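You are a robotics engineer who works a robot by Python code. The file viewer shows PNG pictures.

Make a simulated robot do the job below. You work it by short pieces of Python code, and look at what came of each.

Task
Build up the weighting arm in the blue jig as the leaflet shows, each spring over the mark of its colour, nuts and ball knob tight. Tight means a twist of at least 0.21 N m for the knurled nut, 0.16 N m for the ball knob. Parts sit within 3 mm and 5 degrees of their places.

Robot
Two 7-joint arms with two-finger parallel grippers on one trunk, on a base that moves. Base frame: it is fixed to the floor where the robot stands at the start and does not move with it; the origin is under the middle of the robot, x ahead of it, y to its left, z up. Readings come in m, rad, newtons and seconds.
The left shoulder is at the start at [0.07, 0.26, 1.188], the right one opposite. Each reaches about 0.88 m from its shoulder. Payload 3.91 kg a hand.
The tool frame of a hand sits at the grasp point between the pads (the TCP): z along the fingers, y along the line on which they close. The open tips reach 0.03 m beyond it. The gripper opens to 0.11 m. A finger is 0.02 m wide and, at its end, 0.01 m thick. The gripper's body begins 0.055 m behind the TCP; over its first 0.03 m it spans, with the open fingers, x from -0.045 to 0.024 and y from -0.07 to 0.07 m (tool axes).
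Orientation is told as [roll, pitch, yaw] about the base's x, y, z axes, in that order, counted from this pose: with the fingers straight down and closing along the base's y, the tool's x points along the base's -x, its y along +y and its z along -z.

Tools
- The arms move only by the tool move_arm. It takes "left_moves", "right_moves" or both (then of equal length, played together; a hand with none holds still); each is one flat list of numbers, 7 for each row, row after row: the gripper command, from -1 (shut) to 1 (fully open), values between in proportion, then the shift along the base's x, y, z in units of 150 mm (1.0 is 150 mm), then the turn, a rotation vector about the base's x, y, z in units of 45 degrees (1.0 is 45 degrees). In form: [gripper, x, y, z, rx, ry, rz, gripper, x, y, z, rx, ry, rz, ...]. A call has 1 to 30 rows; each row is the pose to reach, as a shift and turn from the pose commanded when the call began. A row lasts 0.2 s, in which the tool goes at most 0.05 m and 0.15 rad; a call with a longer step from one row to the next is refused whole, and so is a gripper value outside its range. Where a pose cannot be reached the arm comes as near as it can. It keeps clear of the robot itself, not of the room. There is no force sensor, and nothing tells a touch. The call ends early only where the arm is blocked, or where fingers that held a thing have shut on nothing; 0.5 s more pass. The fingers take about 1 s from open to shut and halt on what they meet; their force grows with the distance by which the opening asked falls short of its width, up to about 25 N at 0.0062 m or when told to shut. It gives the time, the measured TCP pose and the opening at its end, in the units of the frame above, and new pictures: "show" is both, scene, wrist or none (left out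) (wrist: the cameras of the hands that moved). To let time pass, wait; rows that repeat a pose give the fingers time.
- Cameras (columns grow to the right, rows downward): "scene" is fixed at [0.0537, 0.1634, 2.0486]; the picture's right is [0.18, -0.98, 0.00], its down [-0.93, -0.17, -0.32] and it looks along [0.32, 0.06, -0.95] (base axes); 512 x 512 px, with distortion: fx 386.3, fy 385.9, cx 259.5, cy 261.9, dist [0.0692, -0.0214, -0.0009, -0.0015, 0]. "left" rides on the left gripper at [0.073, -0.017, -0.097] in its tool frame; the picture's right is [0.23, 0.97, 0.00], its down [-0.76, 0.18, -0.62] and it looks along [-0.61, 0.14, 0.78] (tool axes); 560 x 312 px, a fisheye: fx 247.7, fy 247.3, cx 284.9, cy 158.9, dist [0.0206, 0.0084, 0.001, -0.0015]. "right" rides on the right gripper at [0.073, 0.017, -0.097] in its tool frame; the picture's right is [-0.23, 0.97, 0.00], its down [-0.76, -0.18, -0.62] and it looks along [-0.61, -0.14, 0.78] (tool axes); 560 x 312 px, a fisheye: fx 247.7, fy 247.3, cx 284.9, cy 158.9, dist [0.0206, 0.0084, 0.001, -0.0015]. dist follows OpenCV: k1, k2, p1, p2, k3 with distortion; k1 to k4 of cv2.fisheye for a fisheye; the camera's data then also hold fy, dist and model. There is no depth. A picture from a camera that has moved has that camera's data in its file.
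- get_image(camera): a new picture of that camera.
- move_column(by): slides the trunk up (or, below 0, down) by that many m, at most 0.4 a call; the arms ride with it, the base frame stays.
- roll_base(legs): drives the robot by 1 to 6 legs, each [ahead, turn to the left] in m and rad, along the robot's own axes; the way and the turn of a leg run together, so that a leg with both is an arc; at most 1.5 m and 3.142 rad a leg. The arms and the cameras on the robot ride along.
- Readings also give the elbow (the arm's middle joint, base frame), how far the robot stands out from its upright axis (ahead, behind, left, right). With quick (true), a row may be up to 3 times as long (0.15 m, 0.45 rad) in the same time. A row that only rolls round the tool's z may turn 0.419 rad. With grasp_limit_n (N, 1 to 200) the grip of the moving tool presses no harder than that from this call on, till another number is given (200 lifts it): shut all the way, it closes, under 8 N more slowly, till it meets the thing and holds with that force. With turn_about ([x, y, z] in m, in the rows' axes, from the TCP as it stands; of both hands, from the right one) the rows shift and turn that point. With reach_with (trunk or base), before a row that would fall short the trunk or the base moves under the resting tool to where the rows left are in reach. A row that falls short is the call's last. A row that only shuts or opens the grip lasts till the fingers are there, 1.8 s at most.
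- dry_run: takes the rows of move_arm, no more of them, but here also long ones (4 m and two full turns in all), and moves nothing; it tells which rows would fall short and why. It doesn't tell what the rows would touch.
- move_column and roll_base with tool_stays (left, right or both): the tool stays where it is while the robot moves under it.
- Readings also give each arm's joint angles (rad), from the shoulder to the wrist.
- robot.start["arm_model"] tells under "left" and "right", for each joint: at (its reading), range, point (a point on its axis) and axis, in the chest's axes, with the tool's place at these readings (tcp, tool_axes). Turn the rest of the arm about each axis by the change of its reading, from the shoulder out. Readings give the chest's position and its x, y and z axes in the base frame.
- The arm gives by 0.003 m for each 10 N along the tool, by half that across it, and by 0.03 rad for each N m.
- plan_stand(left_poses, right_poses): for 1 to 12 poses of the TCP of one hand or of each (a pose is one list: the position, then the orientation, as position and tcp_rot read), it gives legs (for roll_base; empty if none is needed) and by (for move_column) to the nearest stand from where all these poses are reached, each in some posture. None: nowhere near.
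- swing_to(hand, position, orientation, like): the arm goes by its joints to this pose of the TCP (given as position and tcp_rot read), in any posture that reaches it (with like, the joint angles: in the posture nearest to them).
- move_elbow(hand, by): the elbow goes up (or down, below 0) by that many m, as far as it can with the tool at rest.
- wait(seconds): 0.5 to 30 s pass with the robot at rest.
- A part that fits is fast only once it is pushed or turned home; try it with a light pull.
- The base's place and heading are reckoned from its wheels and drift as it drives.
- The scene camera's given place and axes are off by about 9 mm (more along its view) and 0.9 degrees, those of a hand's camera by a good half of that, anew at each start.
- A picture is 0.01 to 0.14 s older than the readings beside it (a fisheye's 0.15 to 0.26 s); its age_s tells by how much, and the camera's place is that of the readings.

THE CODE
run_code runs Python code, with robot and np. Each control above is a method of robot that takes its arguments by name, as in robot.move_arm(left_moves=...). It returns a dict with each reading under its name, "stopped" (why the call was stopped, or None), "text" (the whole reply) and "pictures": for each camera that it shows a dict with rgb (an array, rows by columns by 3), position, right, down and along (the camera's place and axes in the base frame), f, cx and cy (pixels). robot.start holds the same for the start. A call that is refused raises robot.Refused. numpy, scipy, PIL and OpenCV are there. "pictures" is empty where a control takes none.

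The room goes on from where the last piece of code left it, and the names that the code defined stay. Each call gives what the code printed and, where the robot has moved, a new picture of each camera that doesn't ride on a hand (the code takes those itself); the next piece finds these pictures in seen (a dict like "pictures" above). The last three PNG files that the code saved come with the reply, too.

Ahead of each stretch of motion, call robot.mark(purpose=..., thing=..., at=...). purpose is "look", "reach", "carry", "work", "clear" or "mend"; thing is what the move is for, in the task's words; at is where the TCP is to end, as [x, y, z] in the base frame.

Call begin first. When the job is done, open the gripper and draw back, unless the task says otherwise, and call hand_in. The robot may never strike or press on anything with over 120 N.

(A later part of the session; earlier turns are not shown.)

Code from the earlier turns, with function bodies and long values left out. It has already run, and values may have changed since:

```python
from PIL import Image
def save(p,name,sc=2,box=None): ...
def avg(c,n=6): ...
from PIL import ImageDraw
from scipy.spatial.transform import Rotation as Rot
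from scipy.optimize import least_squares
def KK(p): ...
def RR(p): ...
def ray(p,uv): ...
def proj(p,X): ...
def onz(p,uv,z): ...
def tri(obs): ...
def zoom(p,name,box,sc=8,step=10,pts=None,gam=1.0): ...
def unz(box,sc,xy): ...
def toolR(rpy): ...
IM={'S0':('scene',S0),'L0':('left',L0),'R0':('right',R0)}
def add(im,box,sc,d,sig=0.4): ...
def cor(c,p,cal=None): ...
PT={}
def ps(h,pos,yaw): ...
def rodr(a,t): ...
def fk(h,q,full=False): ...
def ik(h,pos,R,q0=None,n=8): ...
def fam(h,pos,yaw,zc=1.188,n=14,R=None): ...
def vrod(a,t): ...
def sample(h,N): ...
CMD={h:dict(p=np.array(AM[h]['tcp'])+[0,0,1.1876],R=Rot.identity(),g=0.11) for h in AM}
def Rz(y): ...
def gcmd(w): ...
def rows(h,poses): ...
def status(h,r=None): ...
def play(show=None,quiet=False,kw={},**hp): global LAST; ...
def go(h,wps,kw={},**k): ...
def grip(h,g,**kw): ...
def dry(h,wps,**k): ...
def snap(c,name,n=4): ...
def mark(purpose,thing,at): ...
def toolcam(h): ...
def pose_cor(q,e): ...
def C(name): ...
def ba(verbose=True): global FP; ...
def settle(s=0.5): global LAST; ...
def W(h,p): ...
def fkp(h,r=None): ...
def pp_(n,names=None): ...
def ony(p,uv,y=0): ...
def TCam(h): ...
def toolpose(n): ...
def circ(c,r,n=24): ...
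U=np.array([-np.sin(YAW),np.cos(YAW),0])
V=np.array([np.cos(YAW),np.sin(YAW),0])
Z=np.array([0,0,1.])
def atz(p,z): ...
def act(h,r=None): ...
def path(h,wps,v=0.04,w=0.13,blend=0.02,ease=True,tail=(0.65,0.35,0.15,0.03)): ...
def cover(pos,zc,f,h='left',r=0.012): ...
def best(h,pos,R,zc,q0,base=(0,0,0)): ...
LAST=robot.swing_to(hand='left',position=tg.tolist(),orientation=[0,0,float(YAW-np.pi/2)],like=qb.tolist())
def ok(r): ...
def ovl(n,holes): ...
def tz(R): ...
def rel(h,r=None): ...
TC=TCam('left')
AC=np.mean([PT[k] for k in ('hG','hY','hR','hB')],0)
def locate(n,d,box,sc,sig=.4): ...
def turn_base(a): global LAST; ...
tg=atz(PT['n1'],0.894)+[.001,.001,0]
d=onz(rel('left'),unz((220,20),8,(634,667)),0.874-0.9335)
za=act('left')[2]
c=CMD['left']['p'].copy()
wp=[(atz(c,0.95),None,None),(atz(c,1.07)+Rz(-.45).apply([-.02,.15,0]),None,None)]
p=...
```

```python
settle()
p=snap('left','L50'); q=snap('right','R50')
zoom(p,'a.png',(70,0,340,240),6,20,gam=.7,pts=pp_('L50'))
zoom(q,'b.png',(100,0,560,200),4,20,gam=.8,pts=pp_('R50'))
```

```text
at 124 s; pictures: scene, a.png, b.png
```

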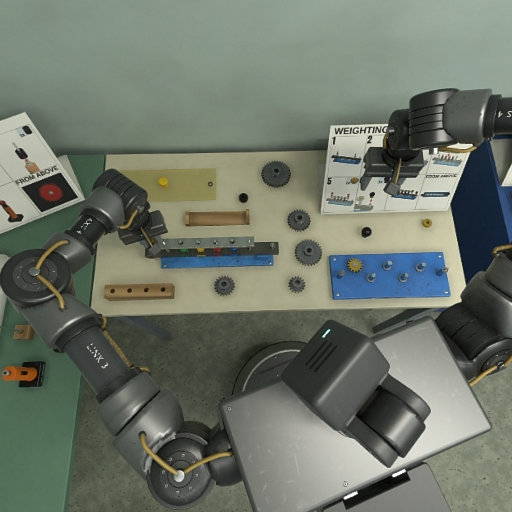

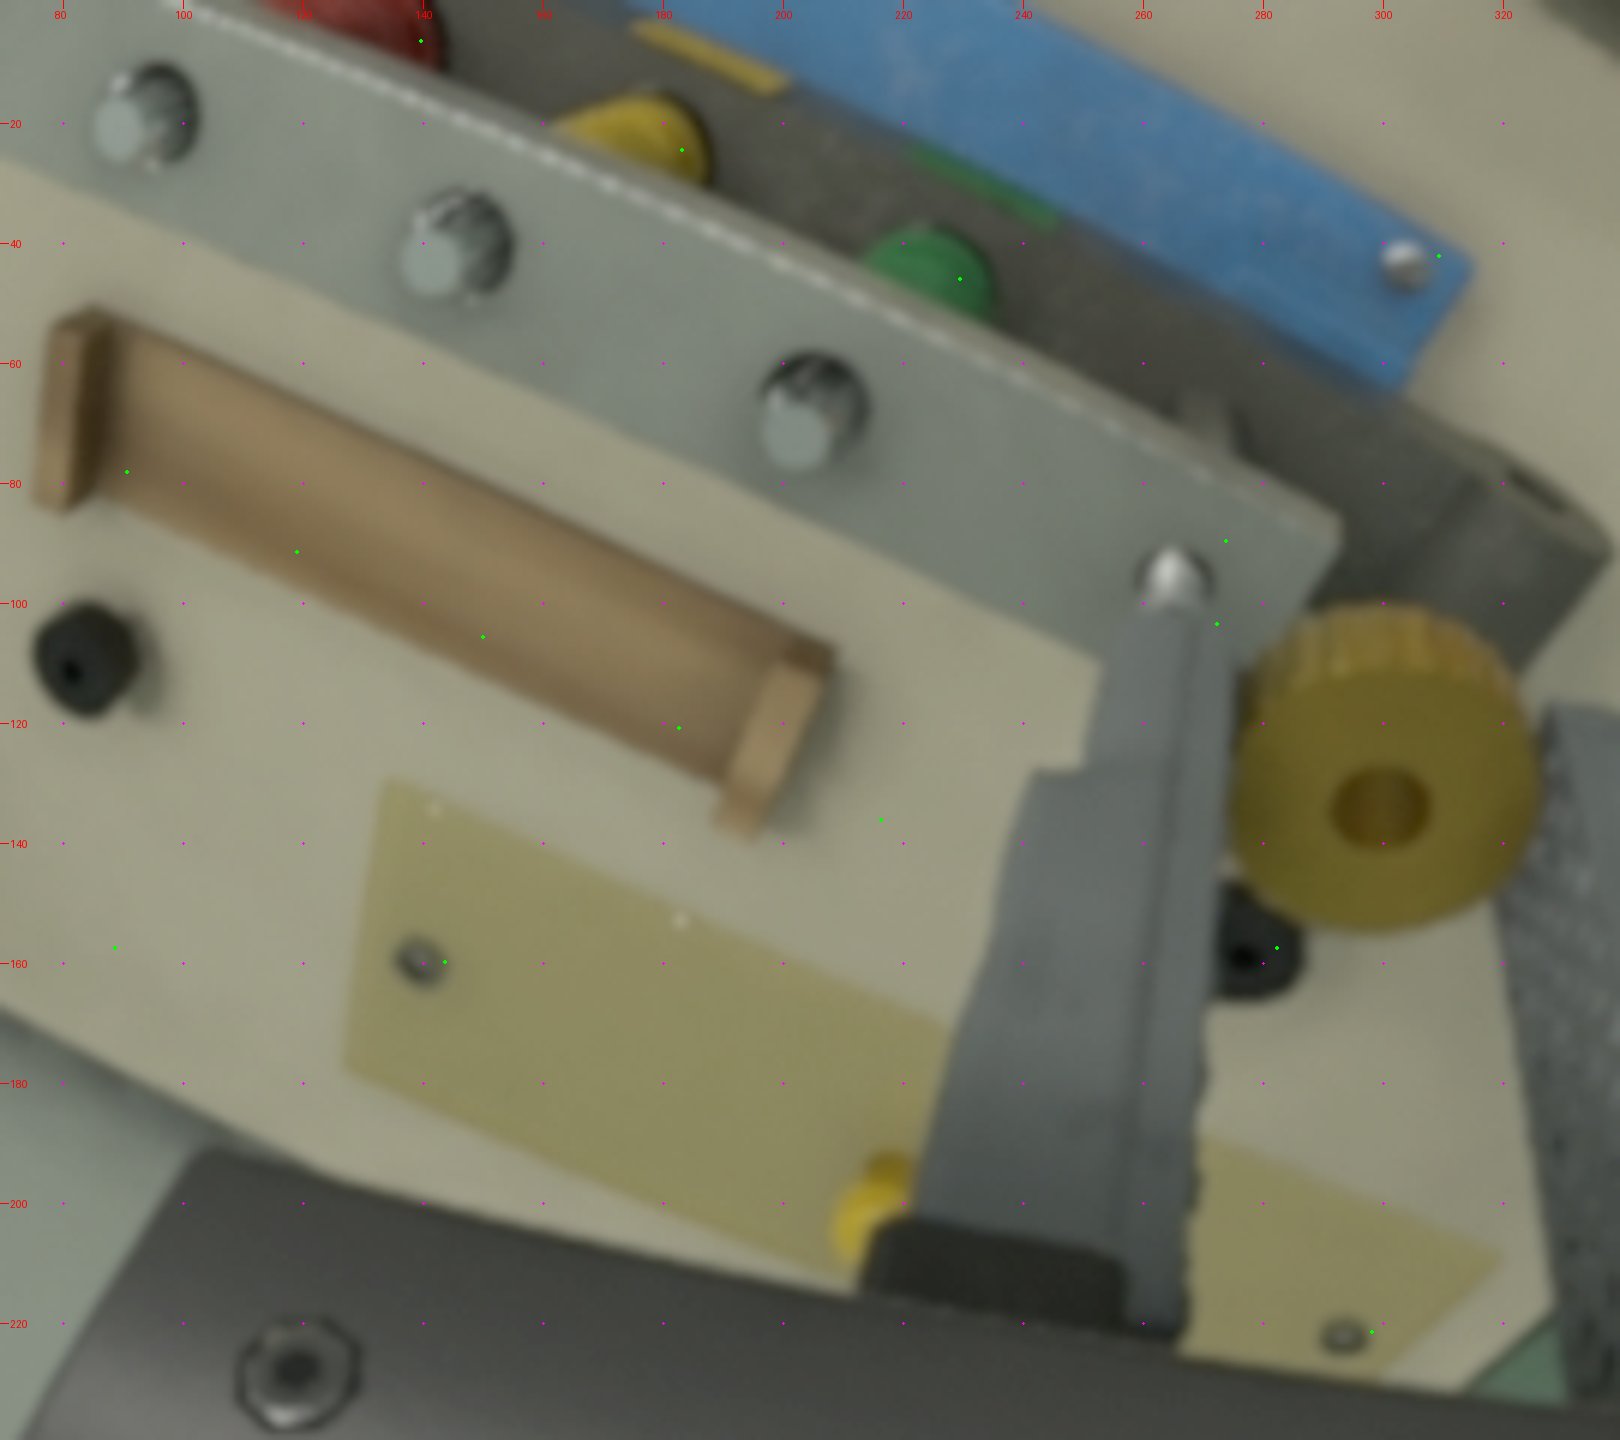

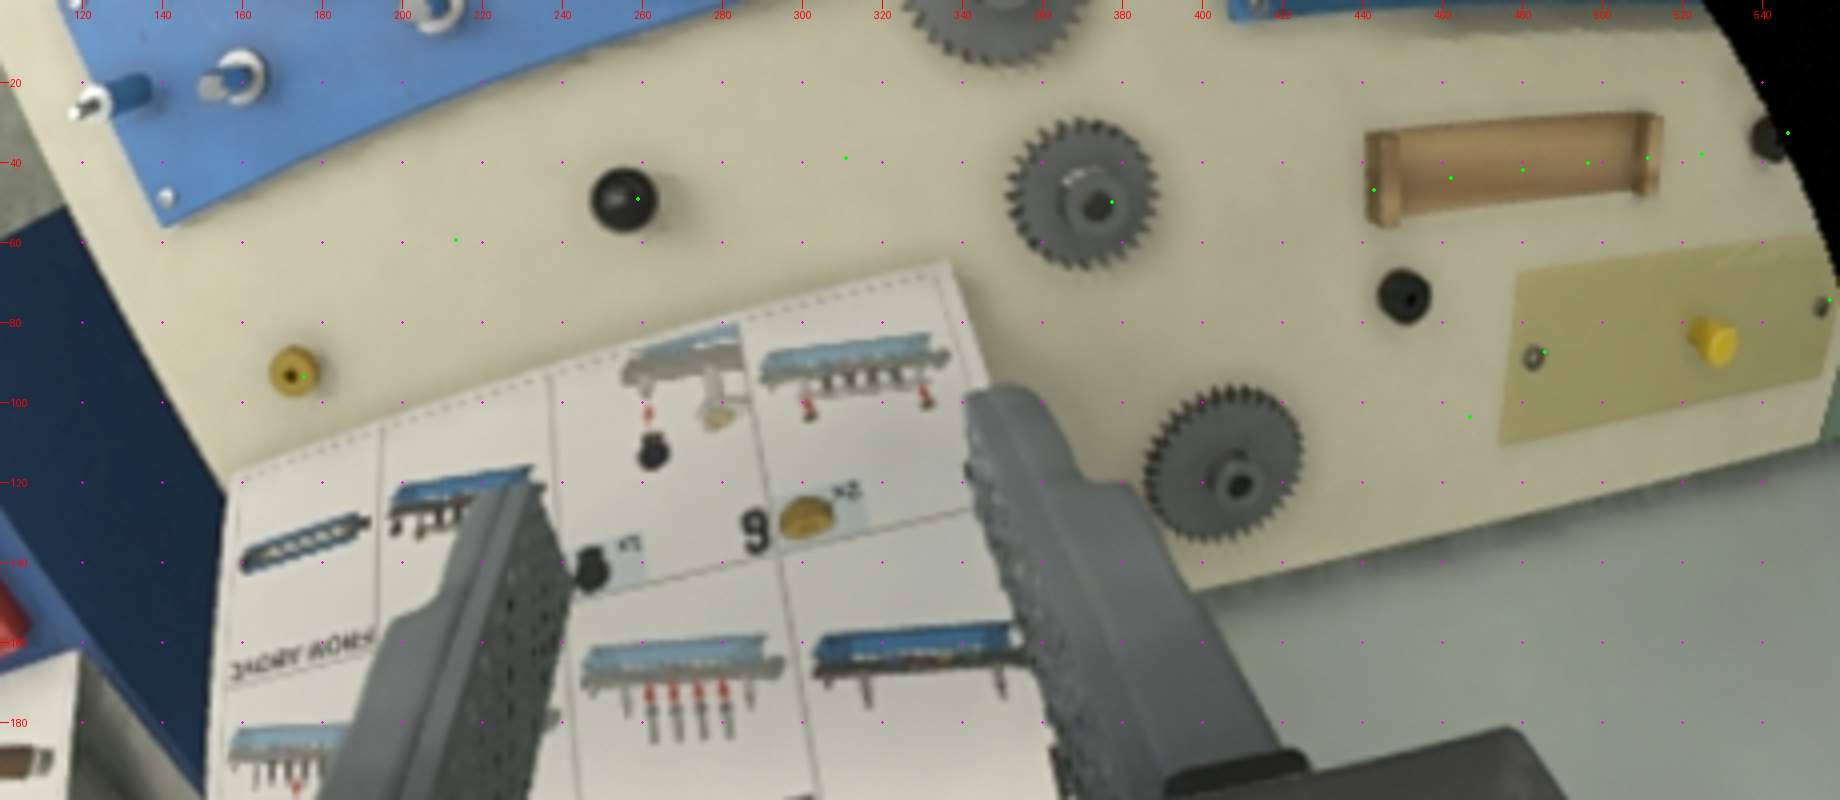

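```python
PT['barL']=atz(AC+U*.125-V*.0003,.9845); PT['barG']=atz(PT['hG'],.9845); PT['barY']=atz(PT['hY'],.9845)
DO=[('L50',k,unz((70,0),6,v)) for k,v in dict(jL=(1405,266),gd1=(419,962),gd2=(1343,1336),bn2=(1244,956),barL=(1173,581),barG=(813,405)).items()]+[('R50',k,unz((100,0),4,v)) for k,v in dict(n2=(290,375),ball=(624,200),g24=(1097,206),gd1=(1533,357),gd2=(1821,306)).items()]
def od(e,X): return Rz(e[2]).apply(X)+[e[0],e[1],0]
s=least_squares(lambda e:np.concatenate([proj(C(n),od(e,PT[k]))-uv for n,k,uv in DO]),np.zeros(3)); DR=s.x; print(DR,s.fun.round(1))
PO={k:od(DR,v) for k,v in PT.items()}
def po_(n): return proj(C(n),np.array(list(PO.values())))
print(PO['sL'], act('left')+onz(rel('left'),unz((70,0),6,(1173,581)),.9845-act('left')[2]))
tg=atz(PO['sL'],1.058); R1=Rz(0.88)
wp=[(tg,R1,None)]
if ok(dry('left',wp+[(atz(tg,1.015),None,None)])):
    go('left',wp,v=.02,tail=(.6,.3,.1,.01)); print(act('left')); print([l for l in LAST['text'].split('\n') if 'allow' in l])
    p=snap('left','L51'); za=act('left')[2]
    zoom(p,'a.png',(220,40,400,180),8,20,gam=.7,pts=proj(rel('left'),np.r_[circ((0,0,.9995-za),.004),circ((0,0,.9845-za),.0045)]))
```

```text
[ 0.0004  0.0002 -0.0103] [-0.1 -0.2  0.2 -0.5 -0.2 -0.1 -0.1 -0.4 -0.4  0.3 -0.1 -0.4  0.5 -0.2  0.4 -0.2  0.7 -0.2  0.5  0.5  0.4  0.7]
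[0.4023 0.5061 0.9999] [0.4009 0.5051 0.9845]
every row is in reach
t 125.5 left [0.4016 0.5068 1.0596] err mm [-0.7  0.7  1.6] rot err [ 0.003  0.003 -0.001] yaw 0.879 gap 0.0269 q [1.641, 0.38, -1.89, 1.3, -1.307, 0.138, 2.833] chest 1.3667 
[0.4021 0.5061 1.0596]
["left joints allow a turn about the tool's z of: [6.109, -0.175]"]
at 126 s; pictures: scene, a.png
```

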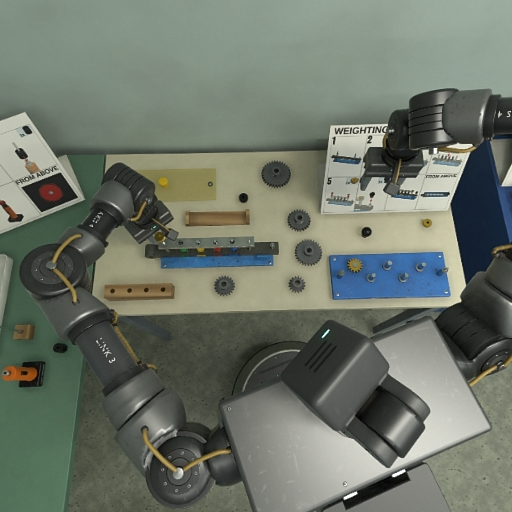

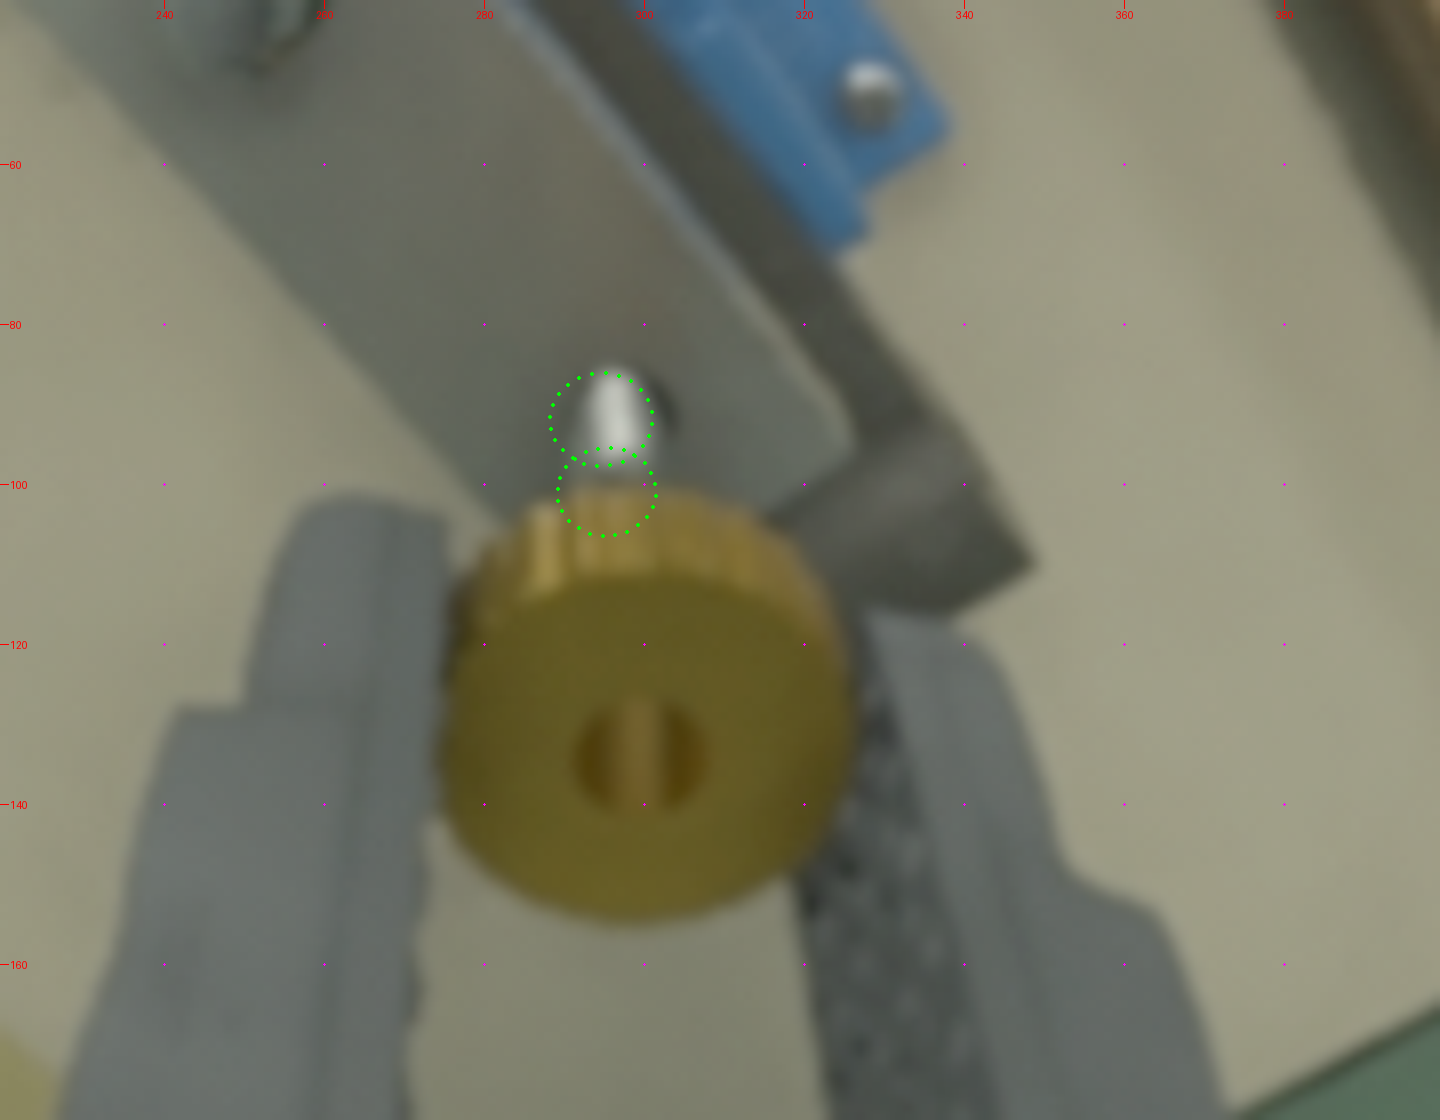

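```python
c=CMD['left']['p']+[-.0002,.0001,0]
go('left',[(atz(c,1.027),None,None)],v=.01,tail=(.6,.3,.1,.01)); print(act('left')); print([l for l in LAST['text'].split('\n') if 'allow' in l])
p=snap('left','L52'); za=act('left')[2]
zoom(p,'a.png',(160,20,400,180),6,20,gam=.7,pts=po_('L52'))
```

```text
t 127.0 left [0.4041 0.5073 1.0278] err mm [2.  1.1 0.8] rot err [ 0.003  0.004 -0.003] yaw 0.877 gap 0.0269 q [1.585, 0.368, -1.902, 1.258, -1.267, 0.108, 2.808] chest 1.3667 
[0.4038 0.5069 1.0281]
["left joints allow a turn about the tool's z of: [6.109, -0.175]"]
at 127 s; pictures: scene, a.png
```

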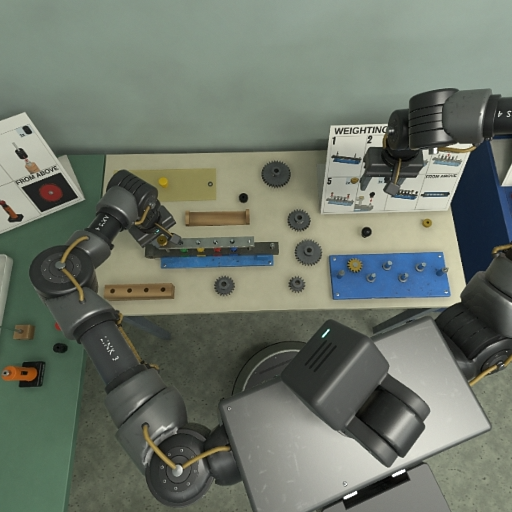

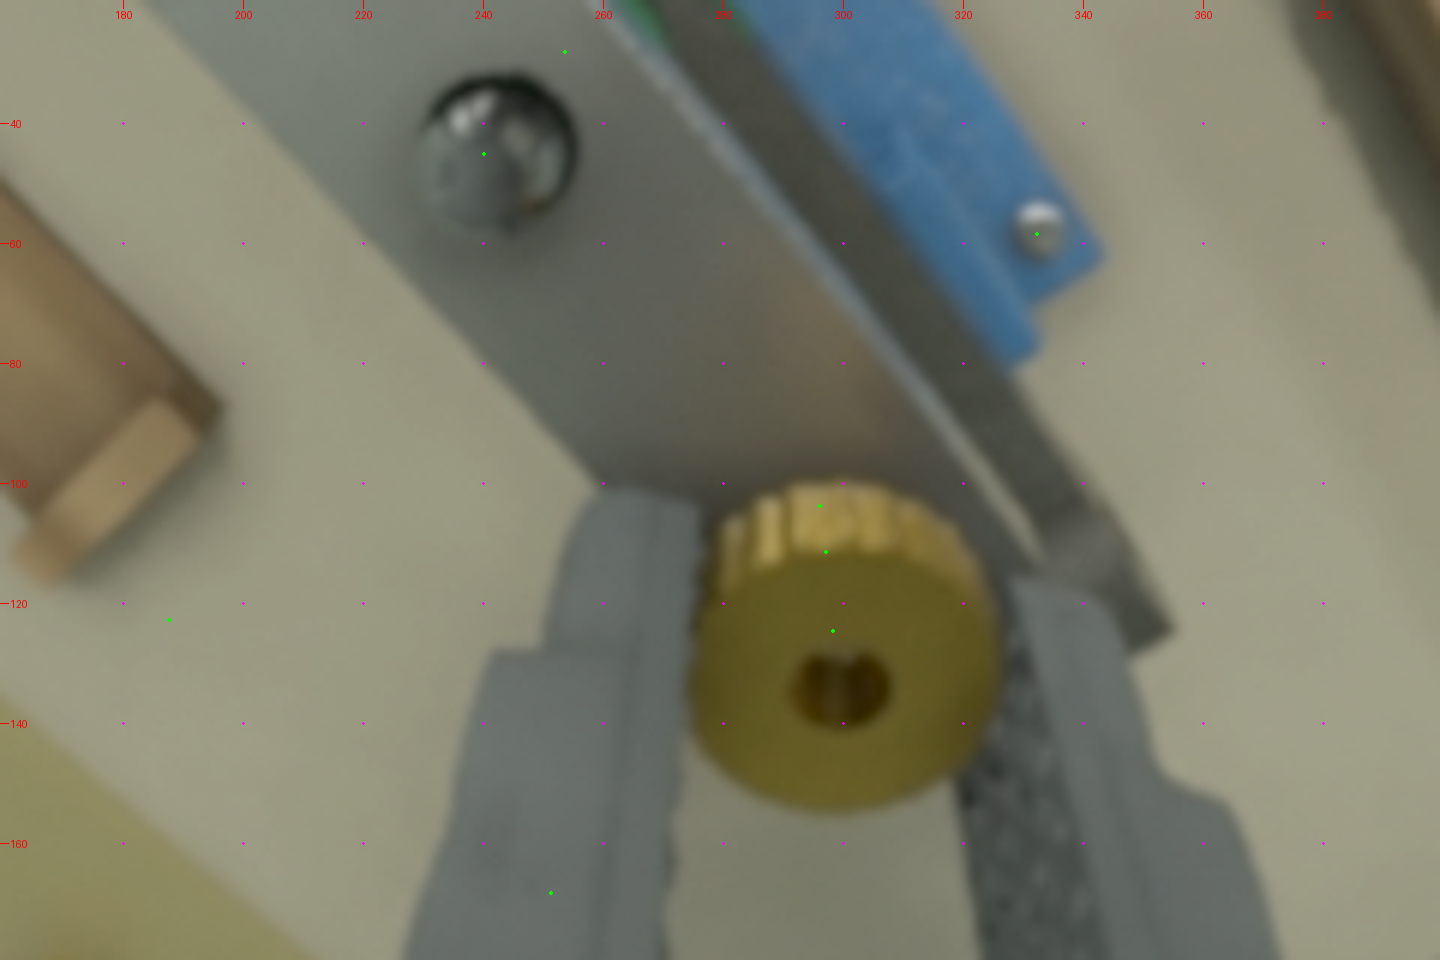

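```python
c=CMD['left']['p'].copy()
go('left',[(atz(c,1.0215),None,None)],v=.004,tail=(.5,.02)); print(act('left'))
p=snap('left','L53'); zoom(p,'a.png',(160,20,400,180),6,20,gam=.7,pts=po_('L53'))
```

```text
t 127.9 left [0.4029 0.5084 1.0239] err mm [0.8 2.2 2.4] rot err [ 0.004  0.003 -0.003] yaw 0.877 gap 0.0269 q [1.576, 0.368, -1.902, 1.253, -1.262, 0.103, 2.805] chest 1.3668 
[0.4024 0.5079 1.024 ]
at 128 s; pictures: scene, a.png
```

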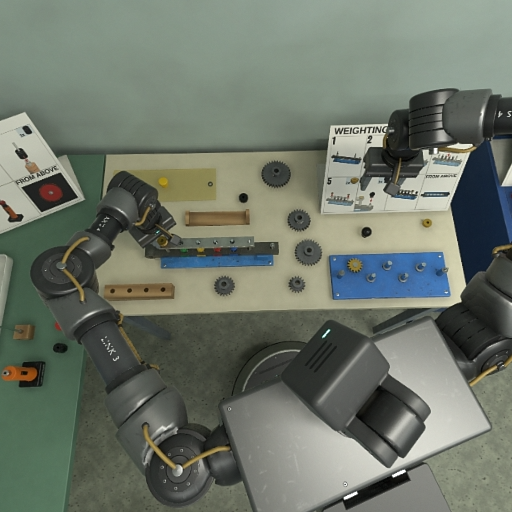

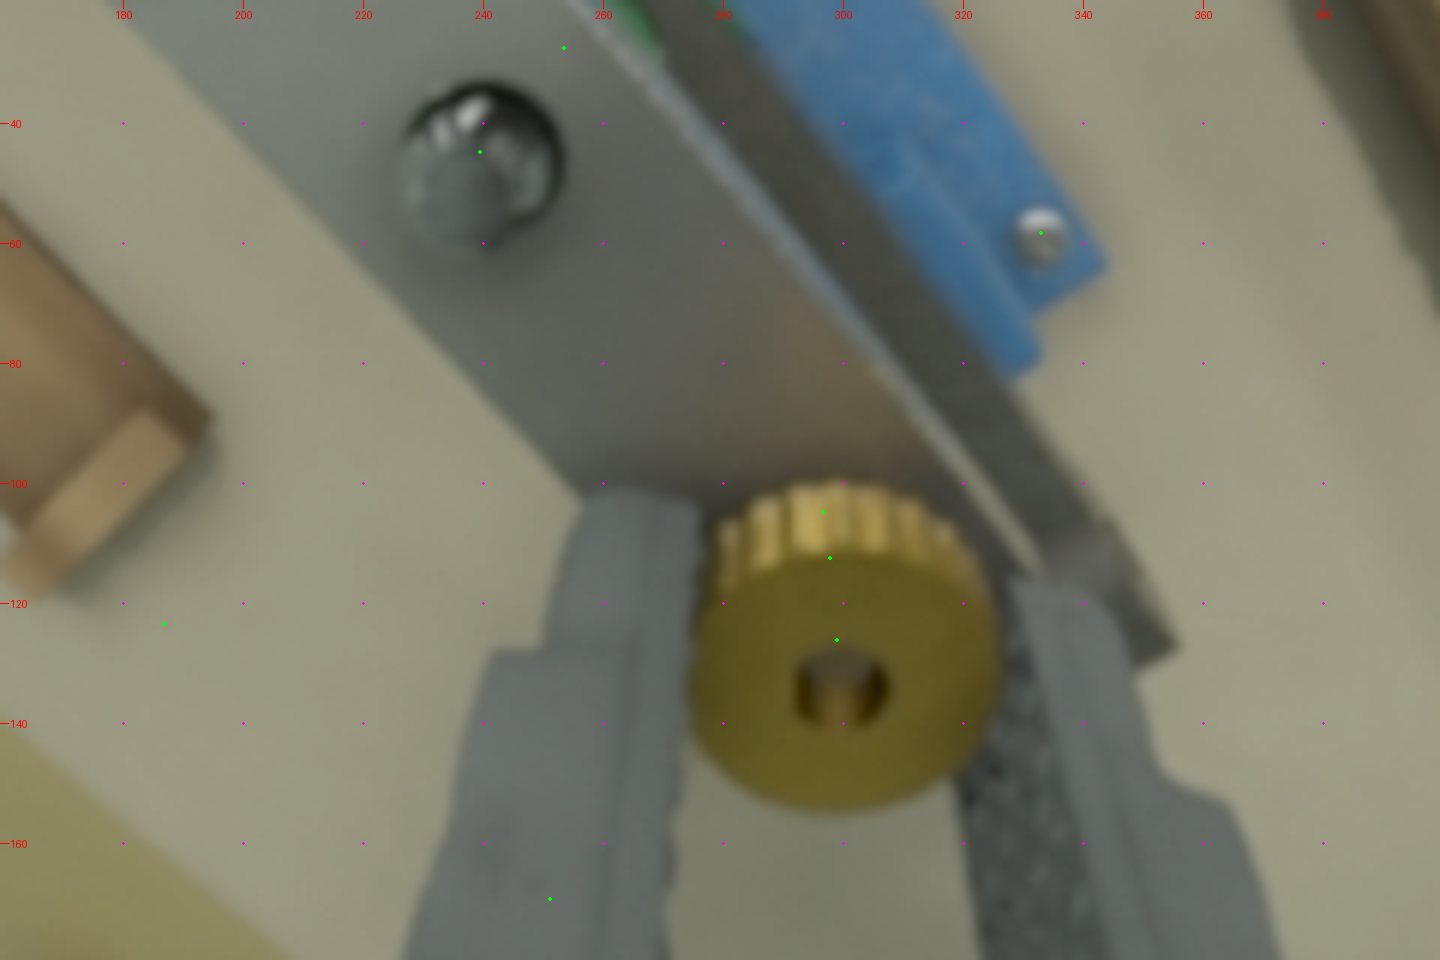

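```python
def twist_poses(h,a,step=0.4,g=None,dp=np.zeros(3),tail=(.55,.15)):
    c=CMD[h]; n=max(0,int(np.ceil(abs(a)/step-.5-sum(tail)))); wt=np.array([.5]+[1.]*n+list(tail)); u=np.cumsum(wt)/wt.sum()
    return [(c['p']+dp*f,Rz(a*f)*c['R'],c['g'] if g is None else g) for f in u]
def twist(h,a,**k): return play(**{h:twist_poses(h,a,**k)})
mark('work','first knurled nut',atz(CMD['left']['p'],1.017))
CMD0=dict(CMD['left'])
twist('left',-5.6); print(act('left')); print([l for l in LAST['text'].split('\n') if 'allow' in l])
p=snap('left','L54'); zoom(p,'a.png',(160,20,400,180),6,20,gam=.7,pts=po_('L54'))
```

```text
t 131.4 left [0.4003 0.5061 1.0218] err mm [-1.8 -0.1  0.3] rot err [ 0.005  0.008 -0.001] yaw 1.562 gap 0.0264 q [1.742, 0.288, -2.302, 1.342, -0.941, 0.305, -2.604] chest 1.3667 
[0.4007 0.5059 1.0225]
["left joints allow a turn about the tool's z of: [0.524, -5.76]"]
at 131 s; pictures: scene, a.png
```

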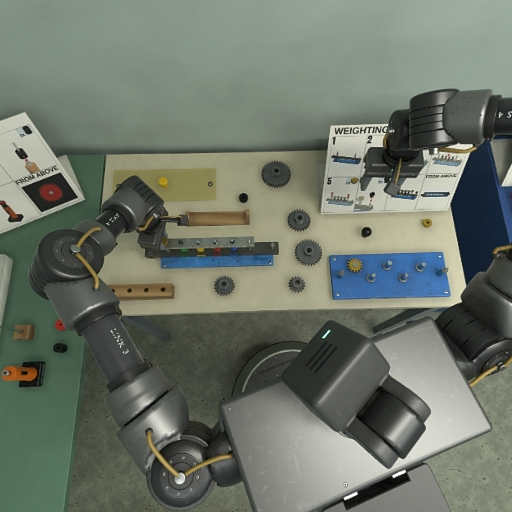

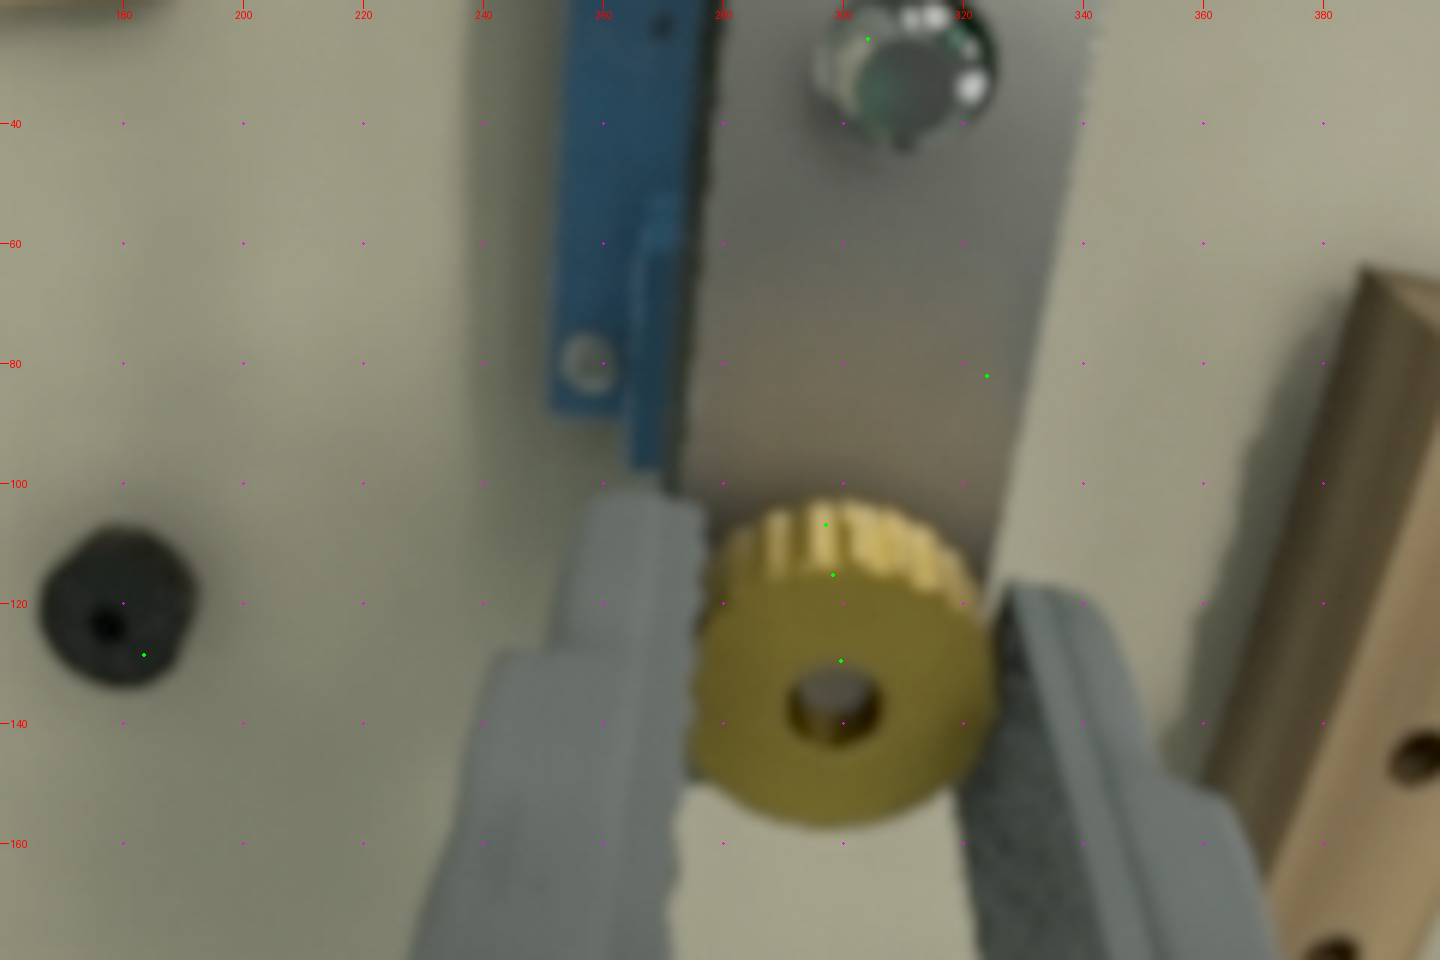

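```python
grip('left',0.038); print(act('left'))
p=snap('left','L55'); zoom(p,'a.png',(240,70,360,170),10,10,gam=.7,pts=proj(TC,[(0,0,z) for z in (.016,.018,.02,.022,.024)]))
play(left=twist_poses('left',5.6,step=.41,tail=(.6,.2,.01))); print(act('left'))
p=snap('left','L56'); zoom(p,'b.png',(240,70,360,170),10,10,gam=.7,pts=proj(TC,[(0,0,z) for z in (.016,.018,.02,.022,.024)]))
print([l for l in LAST['text'].split('\n') if 'allow' in l])
```

```text
t 132.4 left [0.4019 0.5079 1.0217] err mm [-0.2  1.7  0.2] rot err [ 0.005  0.01  -0.003] yaw 1.560 gap 0.0374 q [1.74, 0.284, -2.304, 1.337, -0.941, 0.305, -2.606] chest 1.3667 
[0.402  0.5069 1.0219]
t 136.0 left [0.4016 0.5071 1.0211] err mm [-0.5  0.9 -0.4] rot err [ 0.007  0.008 -0.001] yaw 0.879 gap 0.0374 q [1.545, 0.37, -1.833, 1.232, -1.316, 0.063, 2.779] chest 1.3658 
[0.4021 0.5065 1.0219]
["left joints allow a turn about the tool's z of: [6.109, -0.175]"]
at 136 s; pictures: scene, a.png, b.png
```

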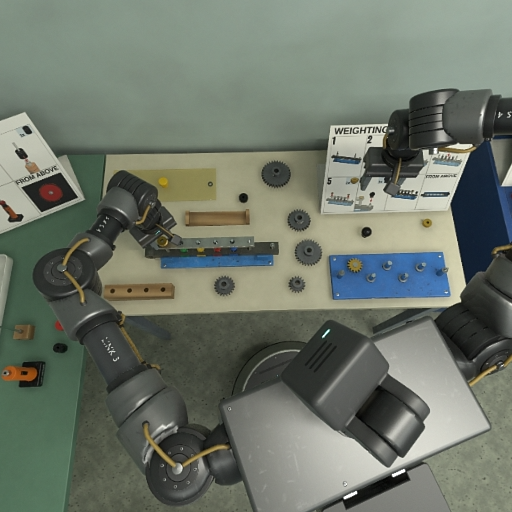

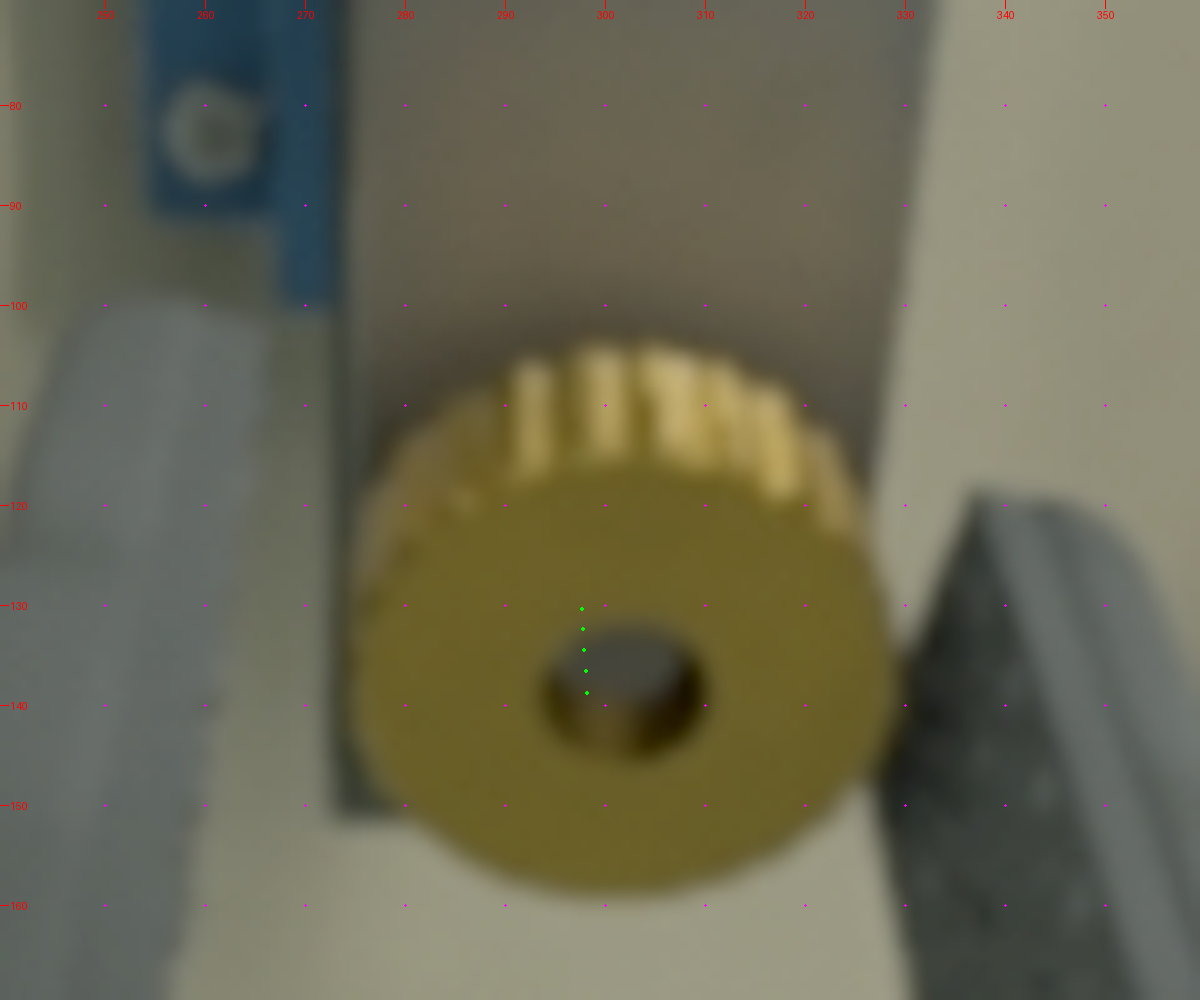

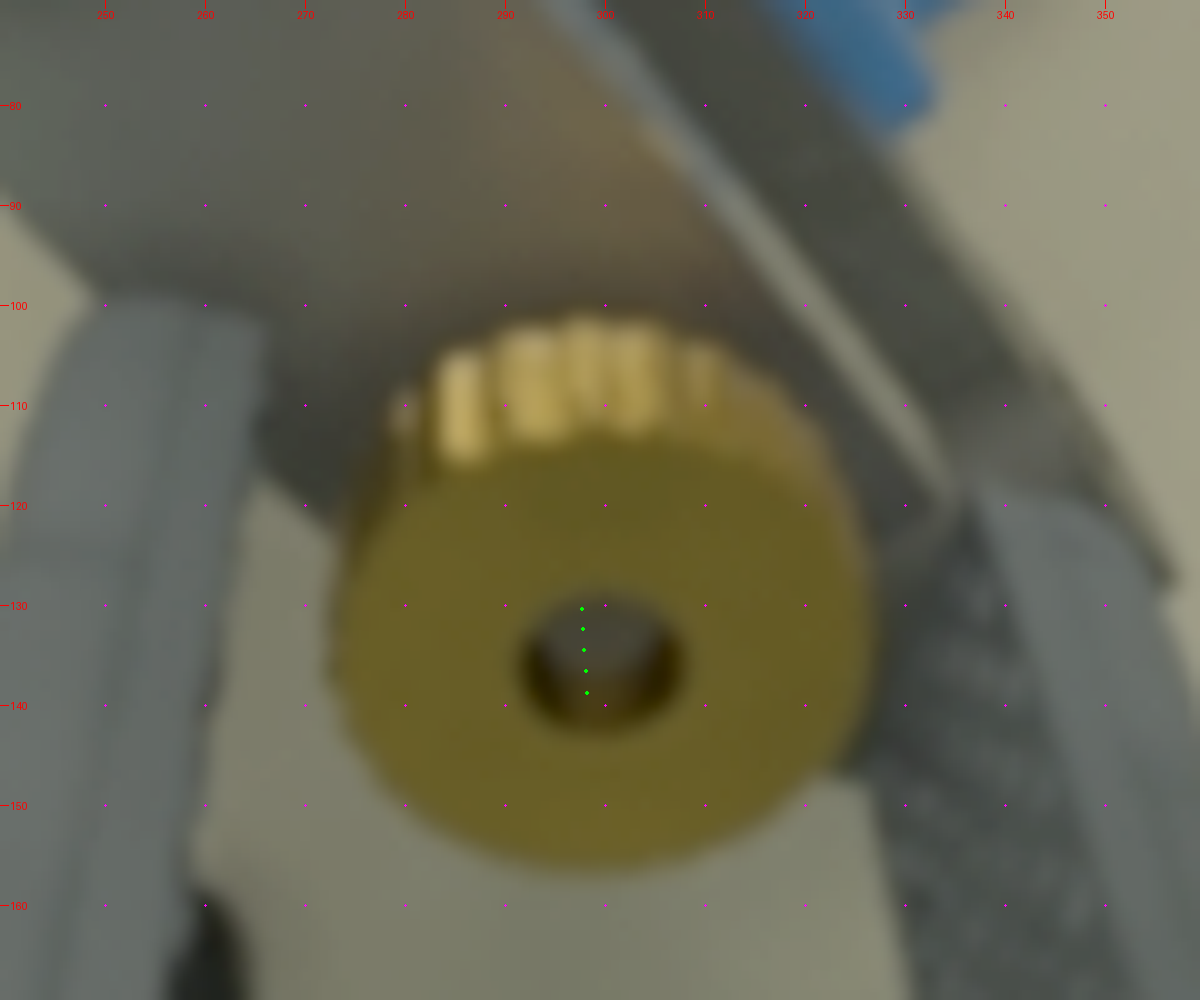

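```python
def retilt(h,rv):
    """take out a lean: the row turns by rv, the book-kept pose stays upright"""
    return Rot.from_rotvec([rv[0],rv[1],0])*CMD[h]['R']
def strip(names,fn,box=(262,88,338,168),sc=6,gam=.7):
    ims=[]
    for n in names:
        zoom(IM[n][1],'/tmp/_t.bmp',box,sc,10,gam=gam); im=Image.open('/tmp/_t.bmp').copy(); ImageDraw.Draw(im).text((40,25),n,fill=(255,255,0)); ims.append(np.array(im))
    Image.fromarray(np.concatenate(ims,1)).save(fn)
R_=CMD['left']['R']
play(left=[(atz(CMD['left']['p'],1.0212),retilt('left',(-.003,-.004)),0.0)]); CMD['left']['R']=R_; print(act('left'))
snap('left','L57')
try: twist('left',-5.75,dp=-Z*0.001,step=.41)
except robot.Refused as e:
    print(e); twist('left',-5.75,step=.41)
print(act('left'))
snap('left','L58'); strip(['L53','L54','L57','L58'],'a.png')
```

```text
t 136.7 left [0.402  0.5082 1.0211] err mm [-0.1  2.  -0.1] rot err [0.004 0.006 0.001] yaw 0.881 gap 0.0268 q [1.541, 0.375, -1.829, 1.232, -1.311, 0.061, 2.777] chest 1.3647 
[0.4022 0.5079 1.0208]
t 140.4 left [0.4015 0.5072 1.019 ] err mm [-0.6  1.  -1.2] rot err [0.006 0.005 0.001] yaw 1.414 gap 0.0266 q [1.737, 0.291, -2.295, 1.34, -0.942, 0.3, -2.758] chest 1.3649 
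[0.402  0.5067 1.0194]
at 140 s; pictures: scene, a.png
```

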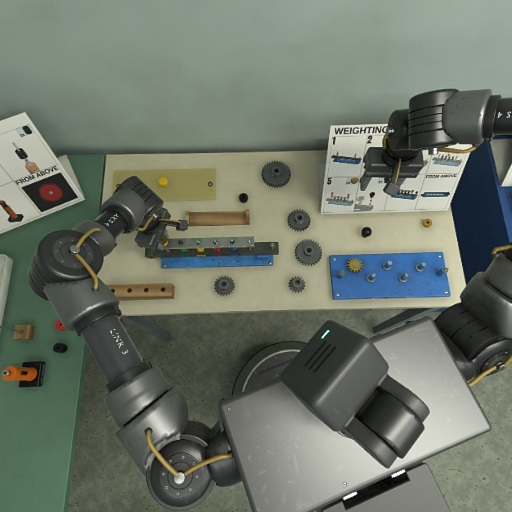

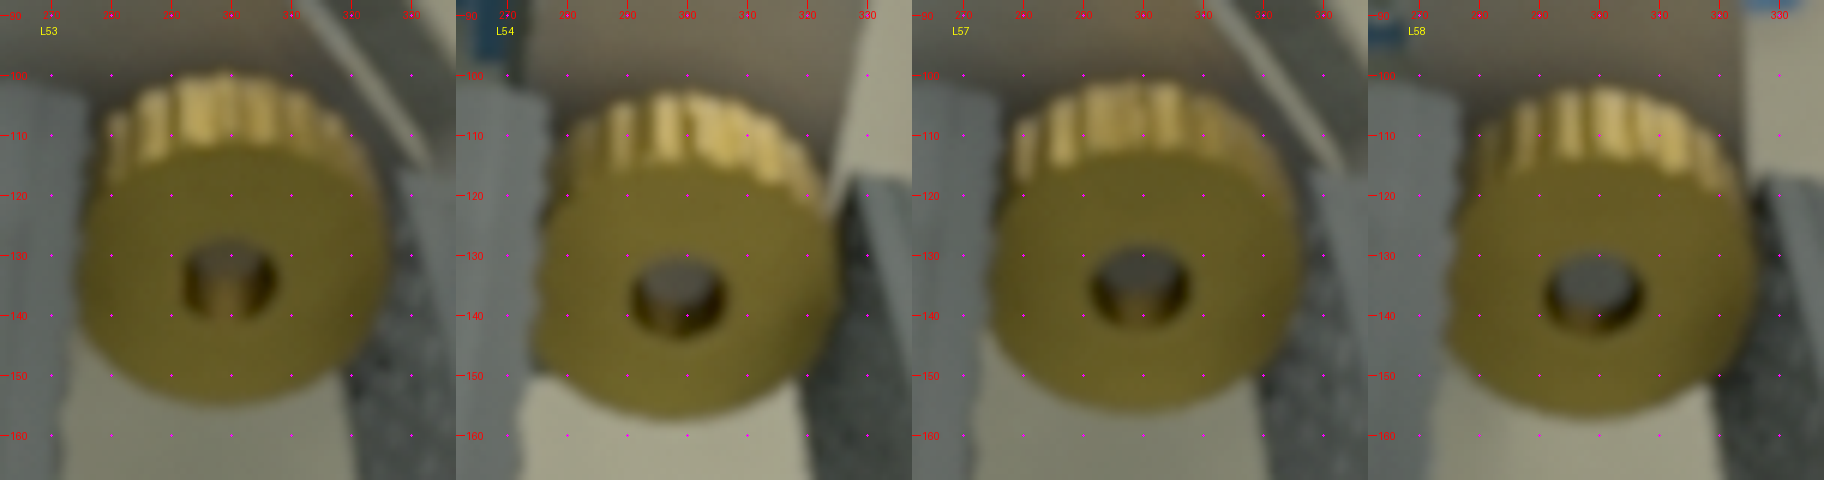

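```python
NI=[60]
def nm(h):
    NI[0]+=1; return h[0].upper()+str(NI[0])
def stroke(h,z0,dz=0.0015,a=5.75,back=None,gap=0.038,**kw):
    grip(h,gap)
    play(quiet=True,**{h:twist_poses(h,back or a,step=.415,dp=Z*(z0-CMD[h]['p'][2]),tail=(.5,))})
    grip(h,0.0,**kw); n1=nm(h); snap(h,n1); za=act(h)[2]
    twist(h,-a,dp=-Z*dz,step=.41); n2=nm(h); snap(h,n2); print('z',round(za,4),'->',act(h))
    return [n1,n2]
N=stroke('left',1.0195); strip(['L57','L58']+N,'a.png')
```

```text
t 141.4 left [0.4033 0.5071 1.0202] err mm [ 1.2  0.9 -0. ] rot err [ 0.003  0.005 -0.002] yaw 1.411 gap 0.0375 q [1.738, 0.288, -2.295, 1.337, -0.944, 0.302, -2.761] chest 1.3646 
t 145.4 left [0.402  0.5069 1.0196] err mm [-0.1  0.7  0.1] rot err [0.005 0.003 0.002] yaw 0.882 gap 0.0267 q [1.545, 0.37, -1.845, 1.236, -1.3, 0.066, 2.786] chest 1.3661 
t 149.0 left [0.4014 0.5077 1.0193] err mm [-0.7  1.5  1.3] rot err [ 0.002  0.002 -0.004] yaw 1.409 gap 0.0266 q [1.751, 0.281, -2.334, 1.347, -0.908, 0.314, -2.744] chest 1.3641 
z 1.0199 -> [0.4014 0.5078 1.0189]
at 149 s; pictures: scene, a.png
```

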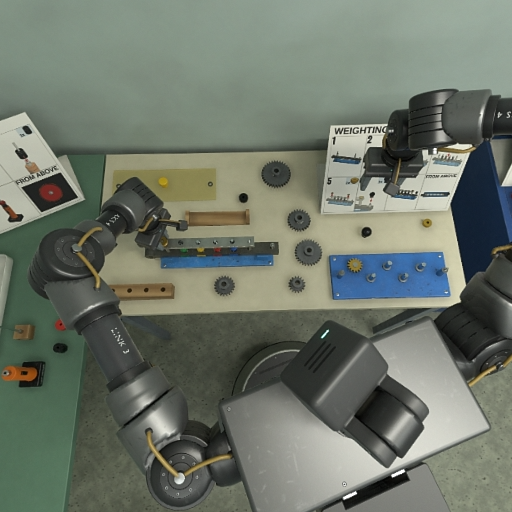

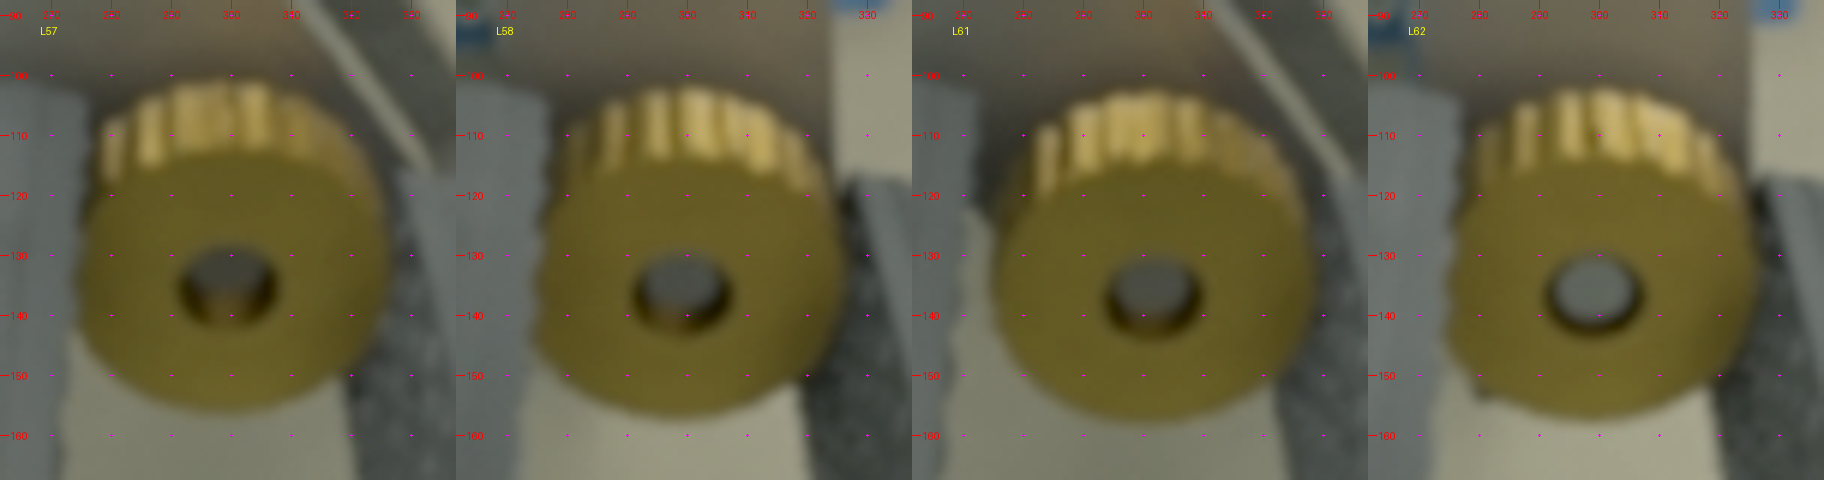

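```python
N0=N; N=stroke('left',1.0185,dz=.001); strip(N0+N,'a.png')
```

```text
t 149.7 left [0.4039 0.5058 1.0198] err mm [ 1.8 -0.4  1.8] rot err [0.002 0.003 0.002] yaw 1.415 gap 0.0375 q [1.751, 0.279, -2.332, 1.346, -0.909, 0.318, -2.737] chest 1.3642 
t 153.9 left [0.4026 0.5066 1.0186] err mm [0.5 0.4 0.1] rot err [-0.     0.004  0.005] yaw 0.885 gap 0.0267 q [1.552, 0.37, -1.868, 1.239, -1.281, 0.082, 2.794] chest 1.3661 
t 157.5 left [0.4007 0.5069 1.0166] err mm [-1.4  0.7 -0.9] rot err [ 0.006  0.003 -0.006] yaw 1.407 gap 0.0267 q [1.724, 0.297, -2.278, 1.337, -0.955, 0.286, -2.773] chest 1.3661 
z 1.0186 -> [0.4008 0.5067 1.0171]
at 157 s; pictures: scene, a.png
```

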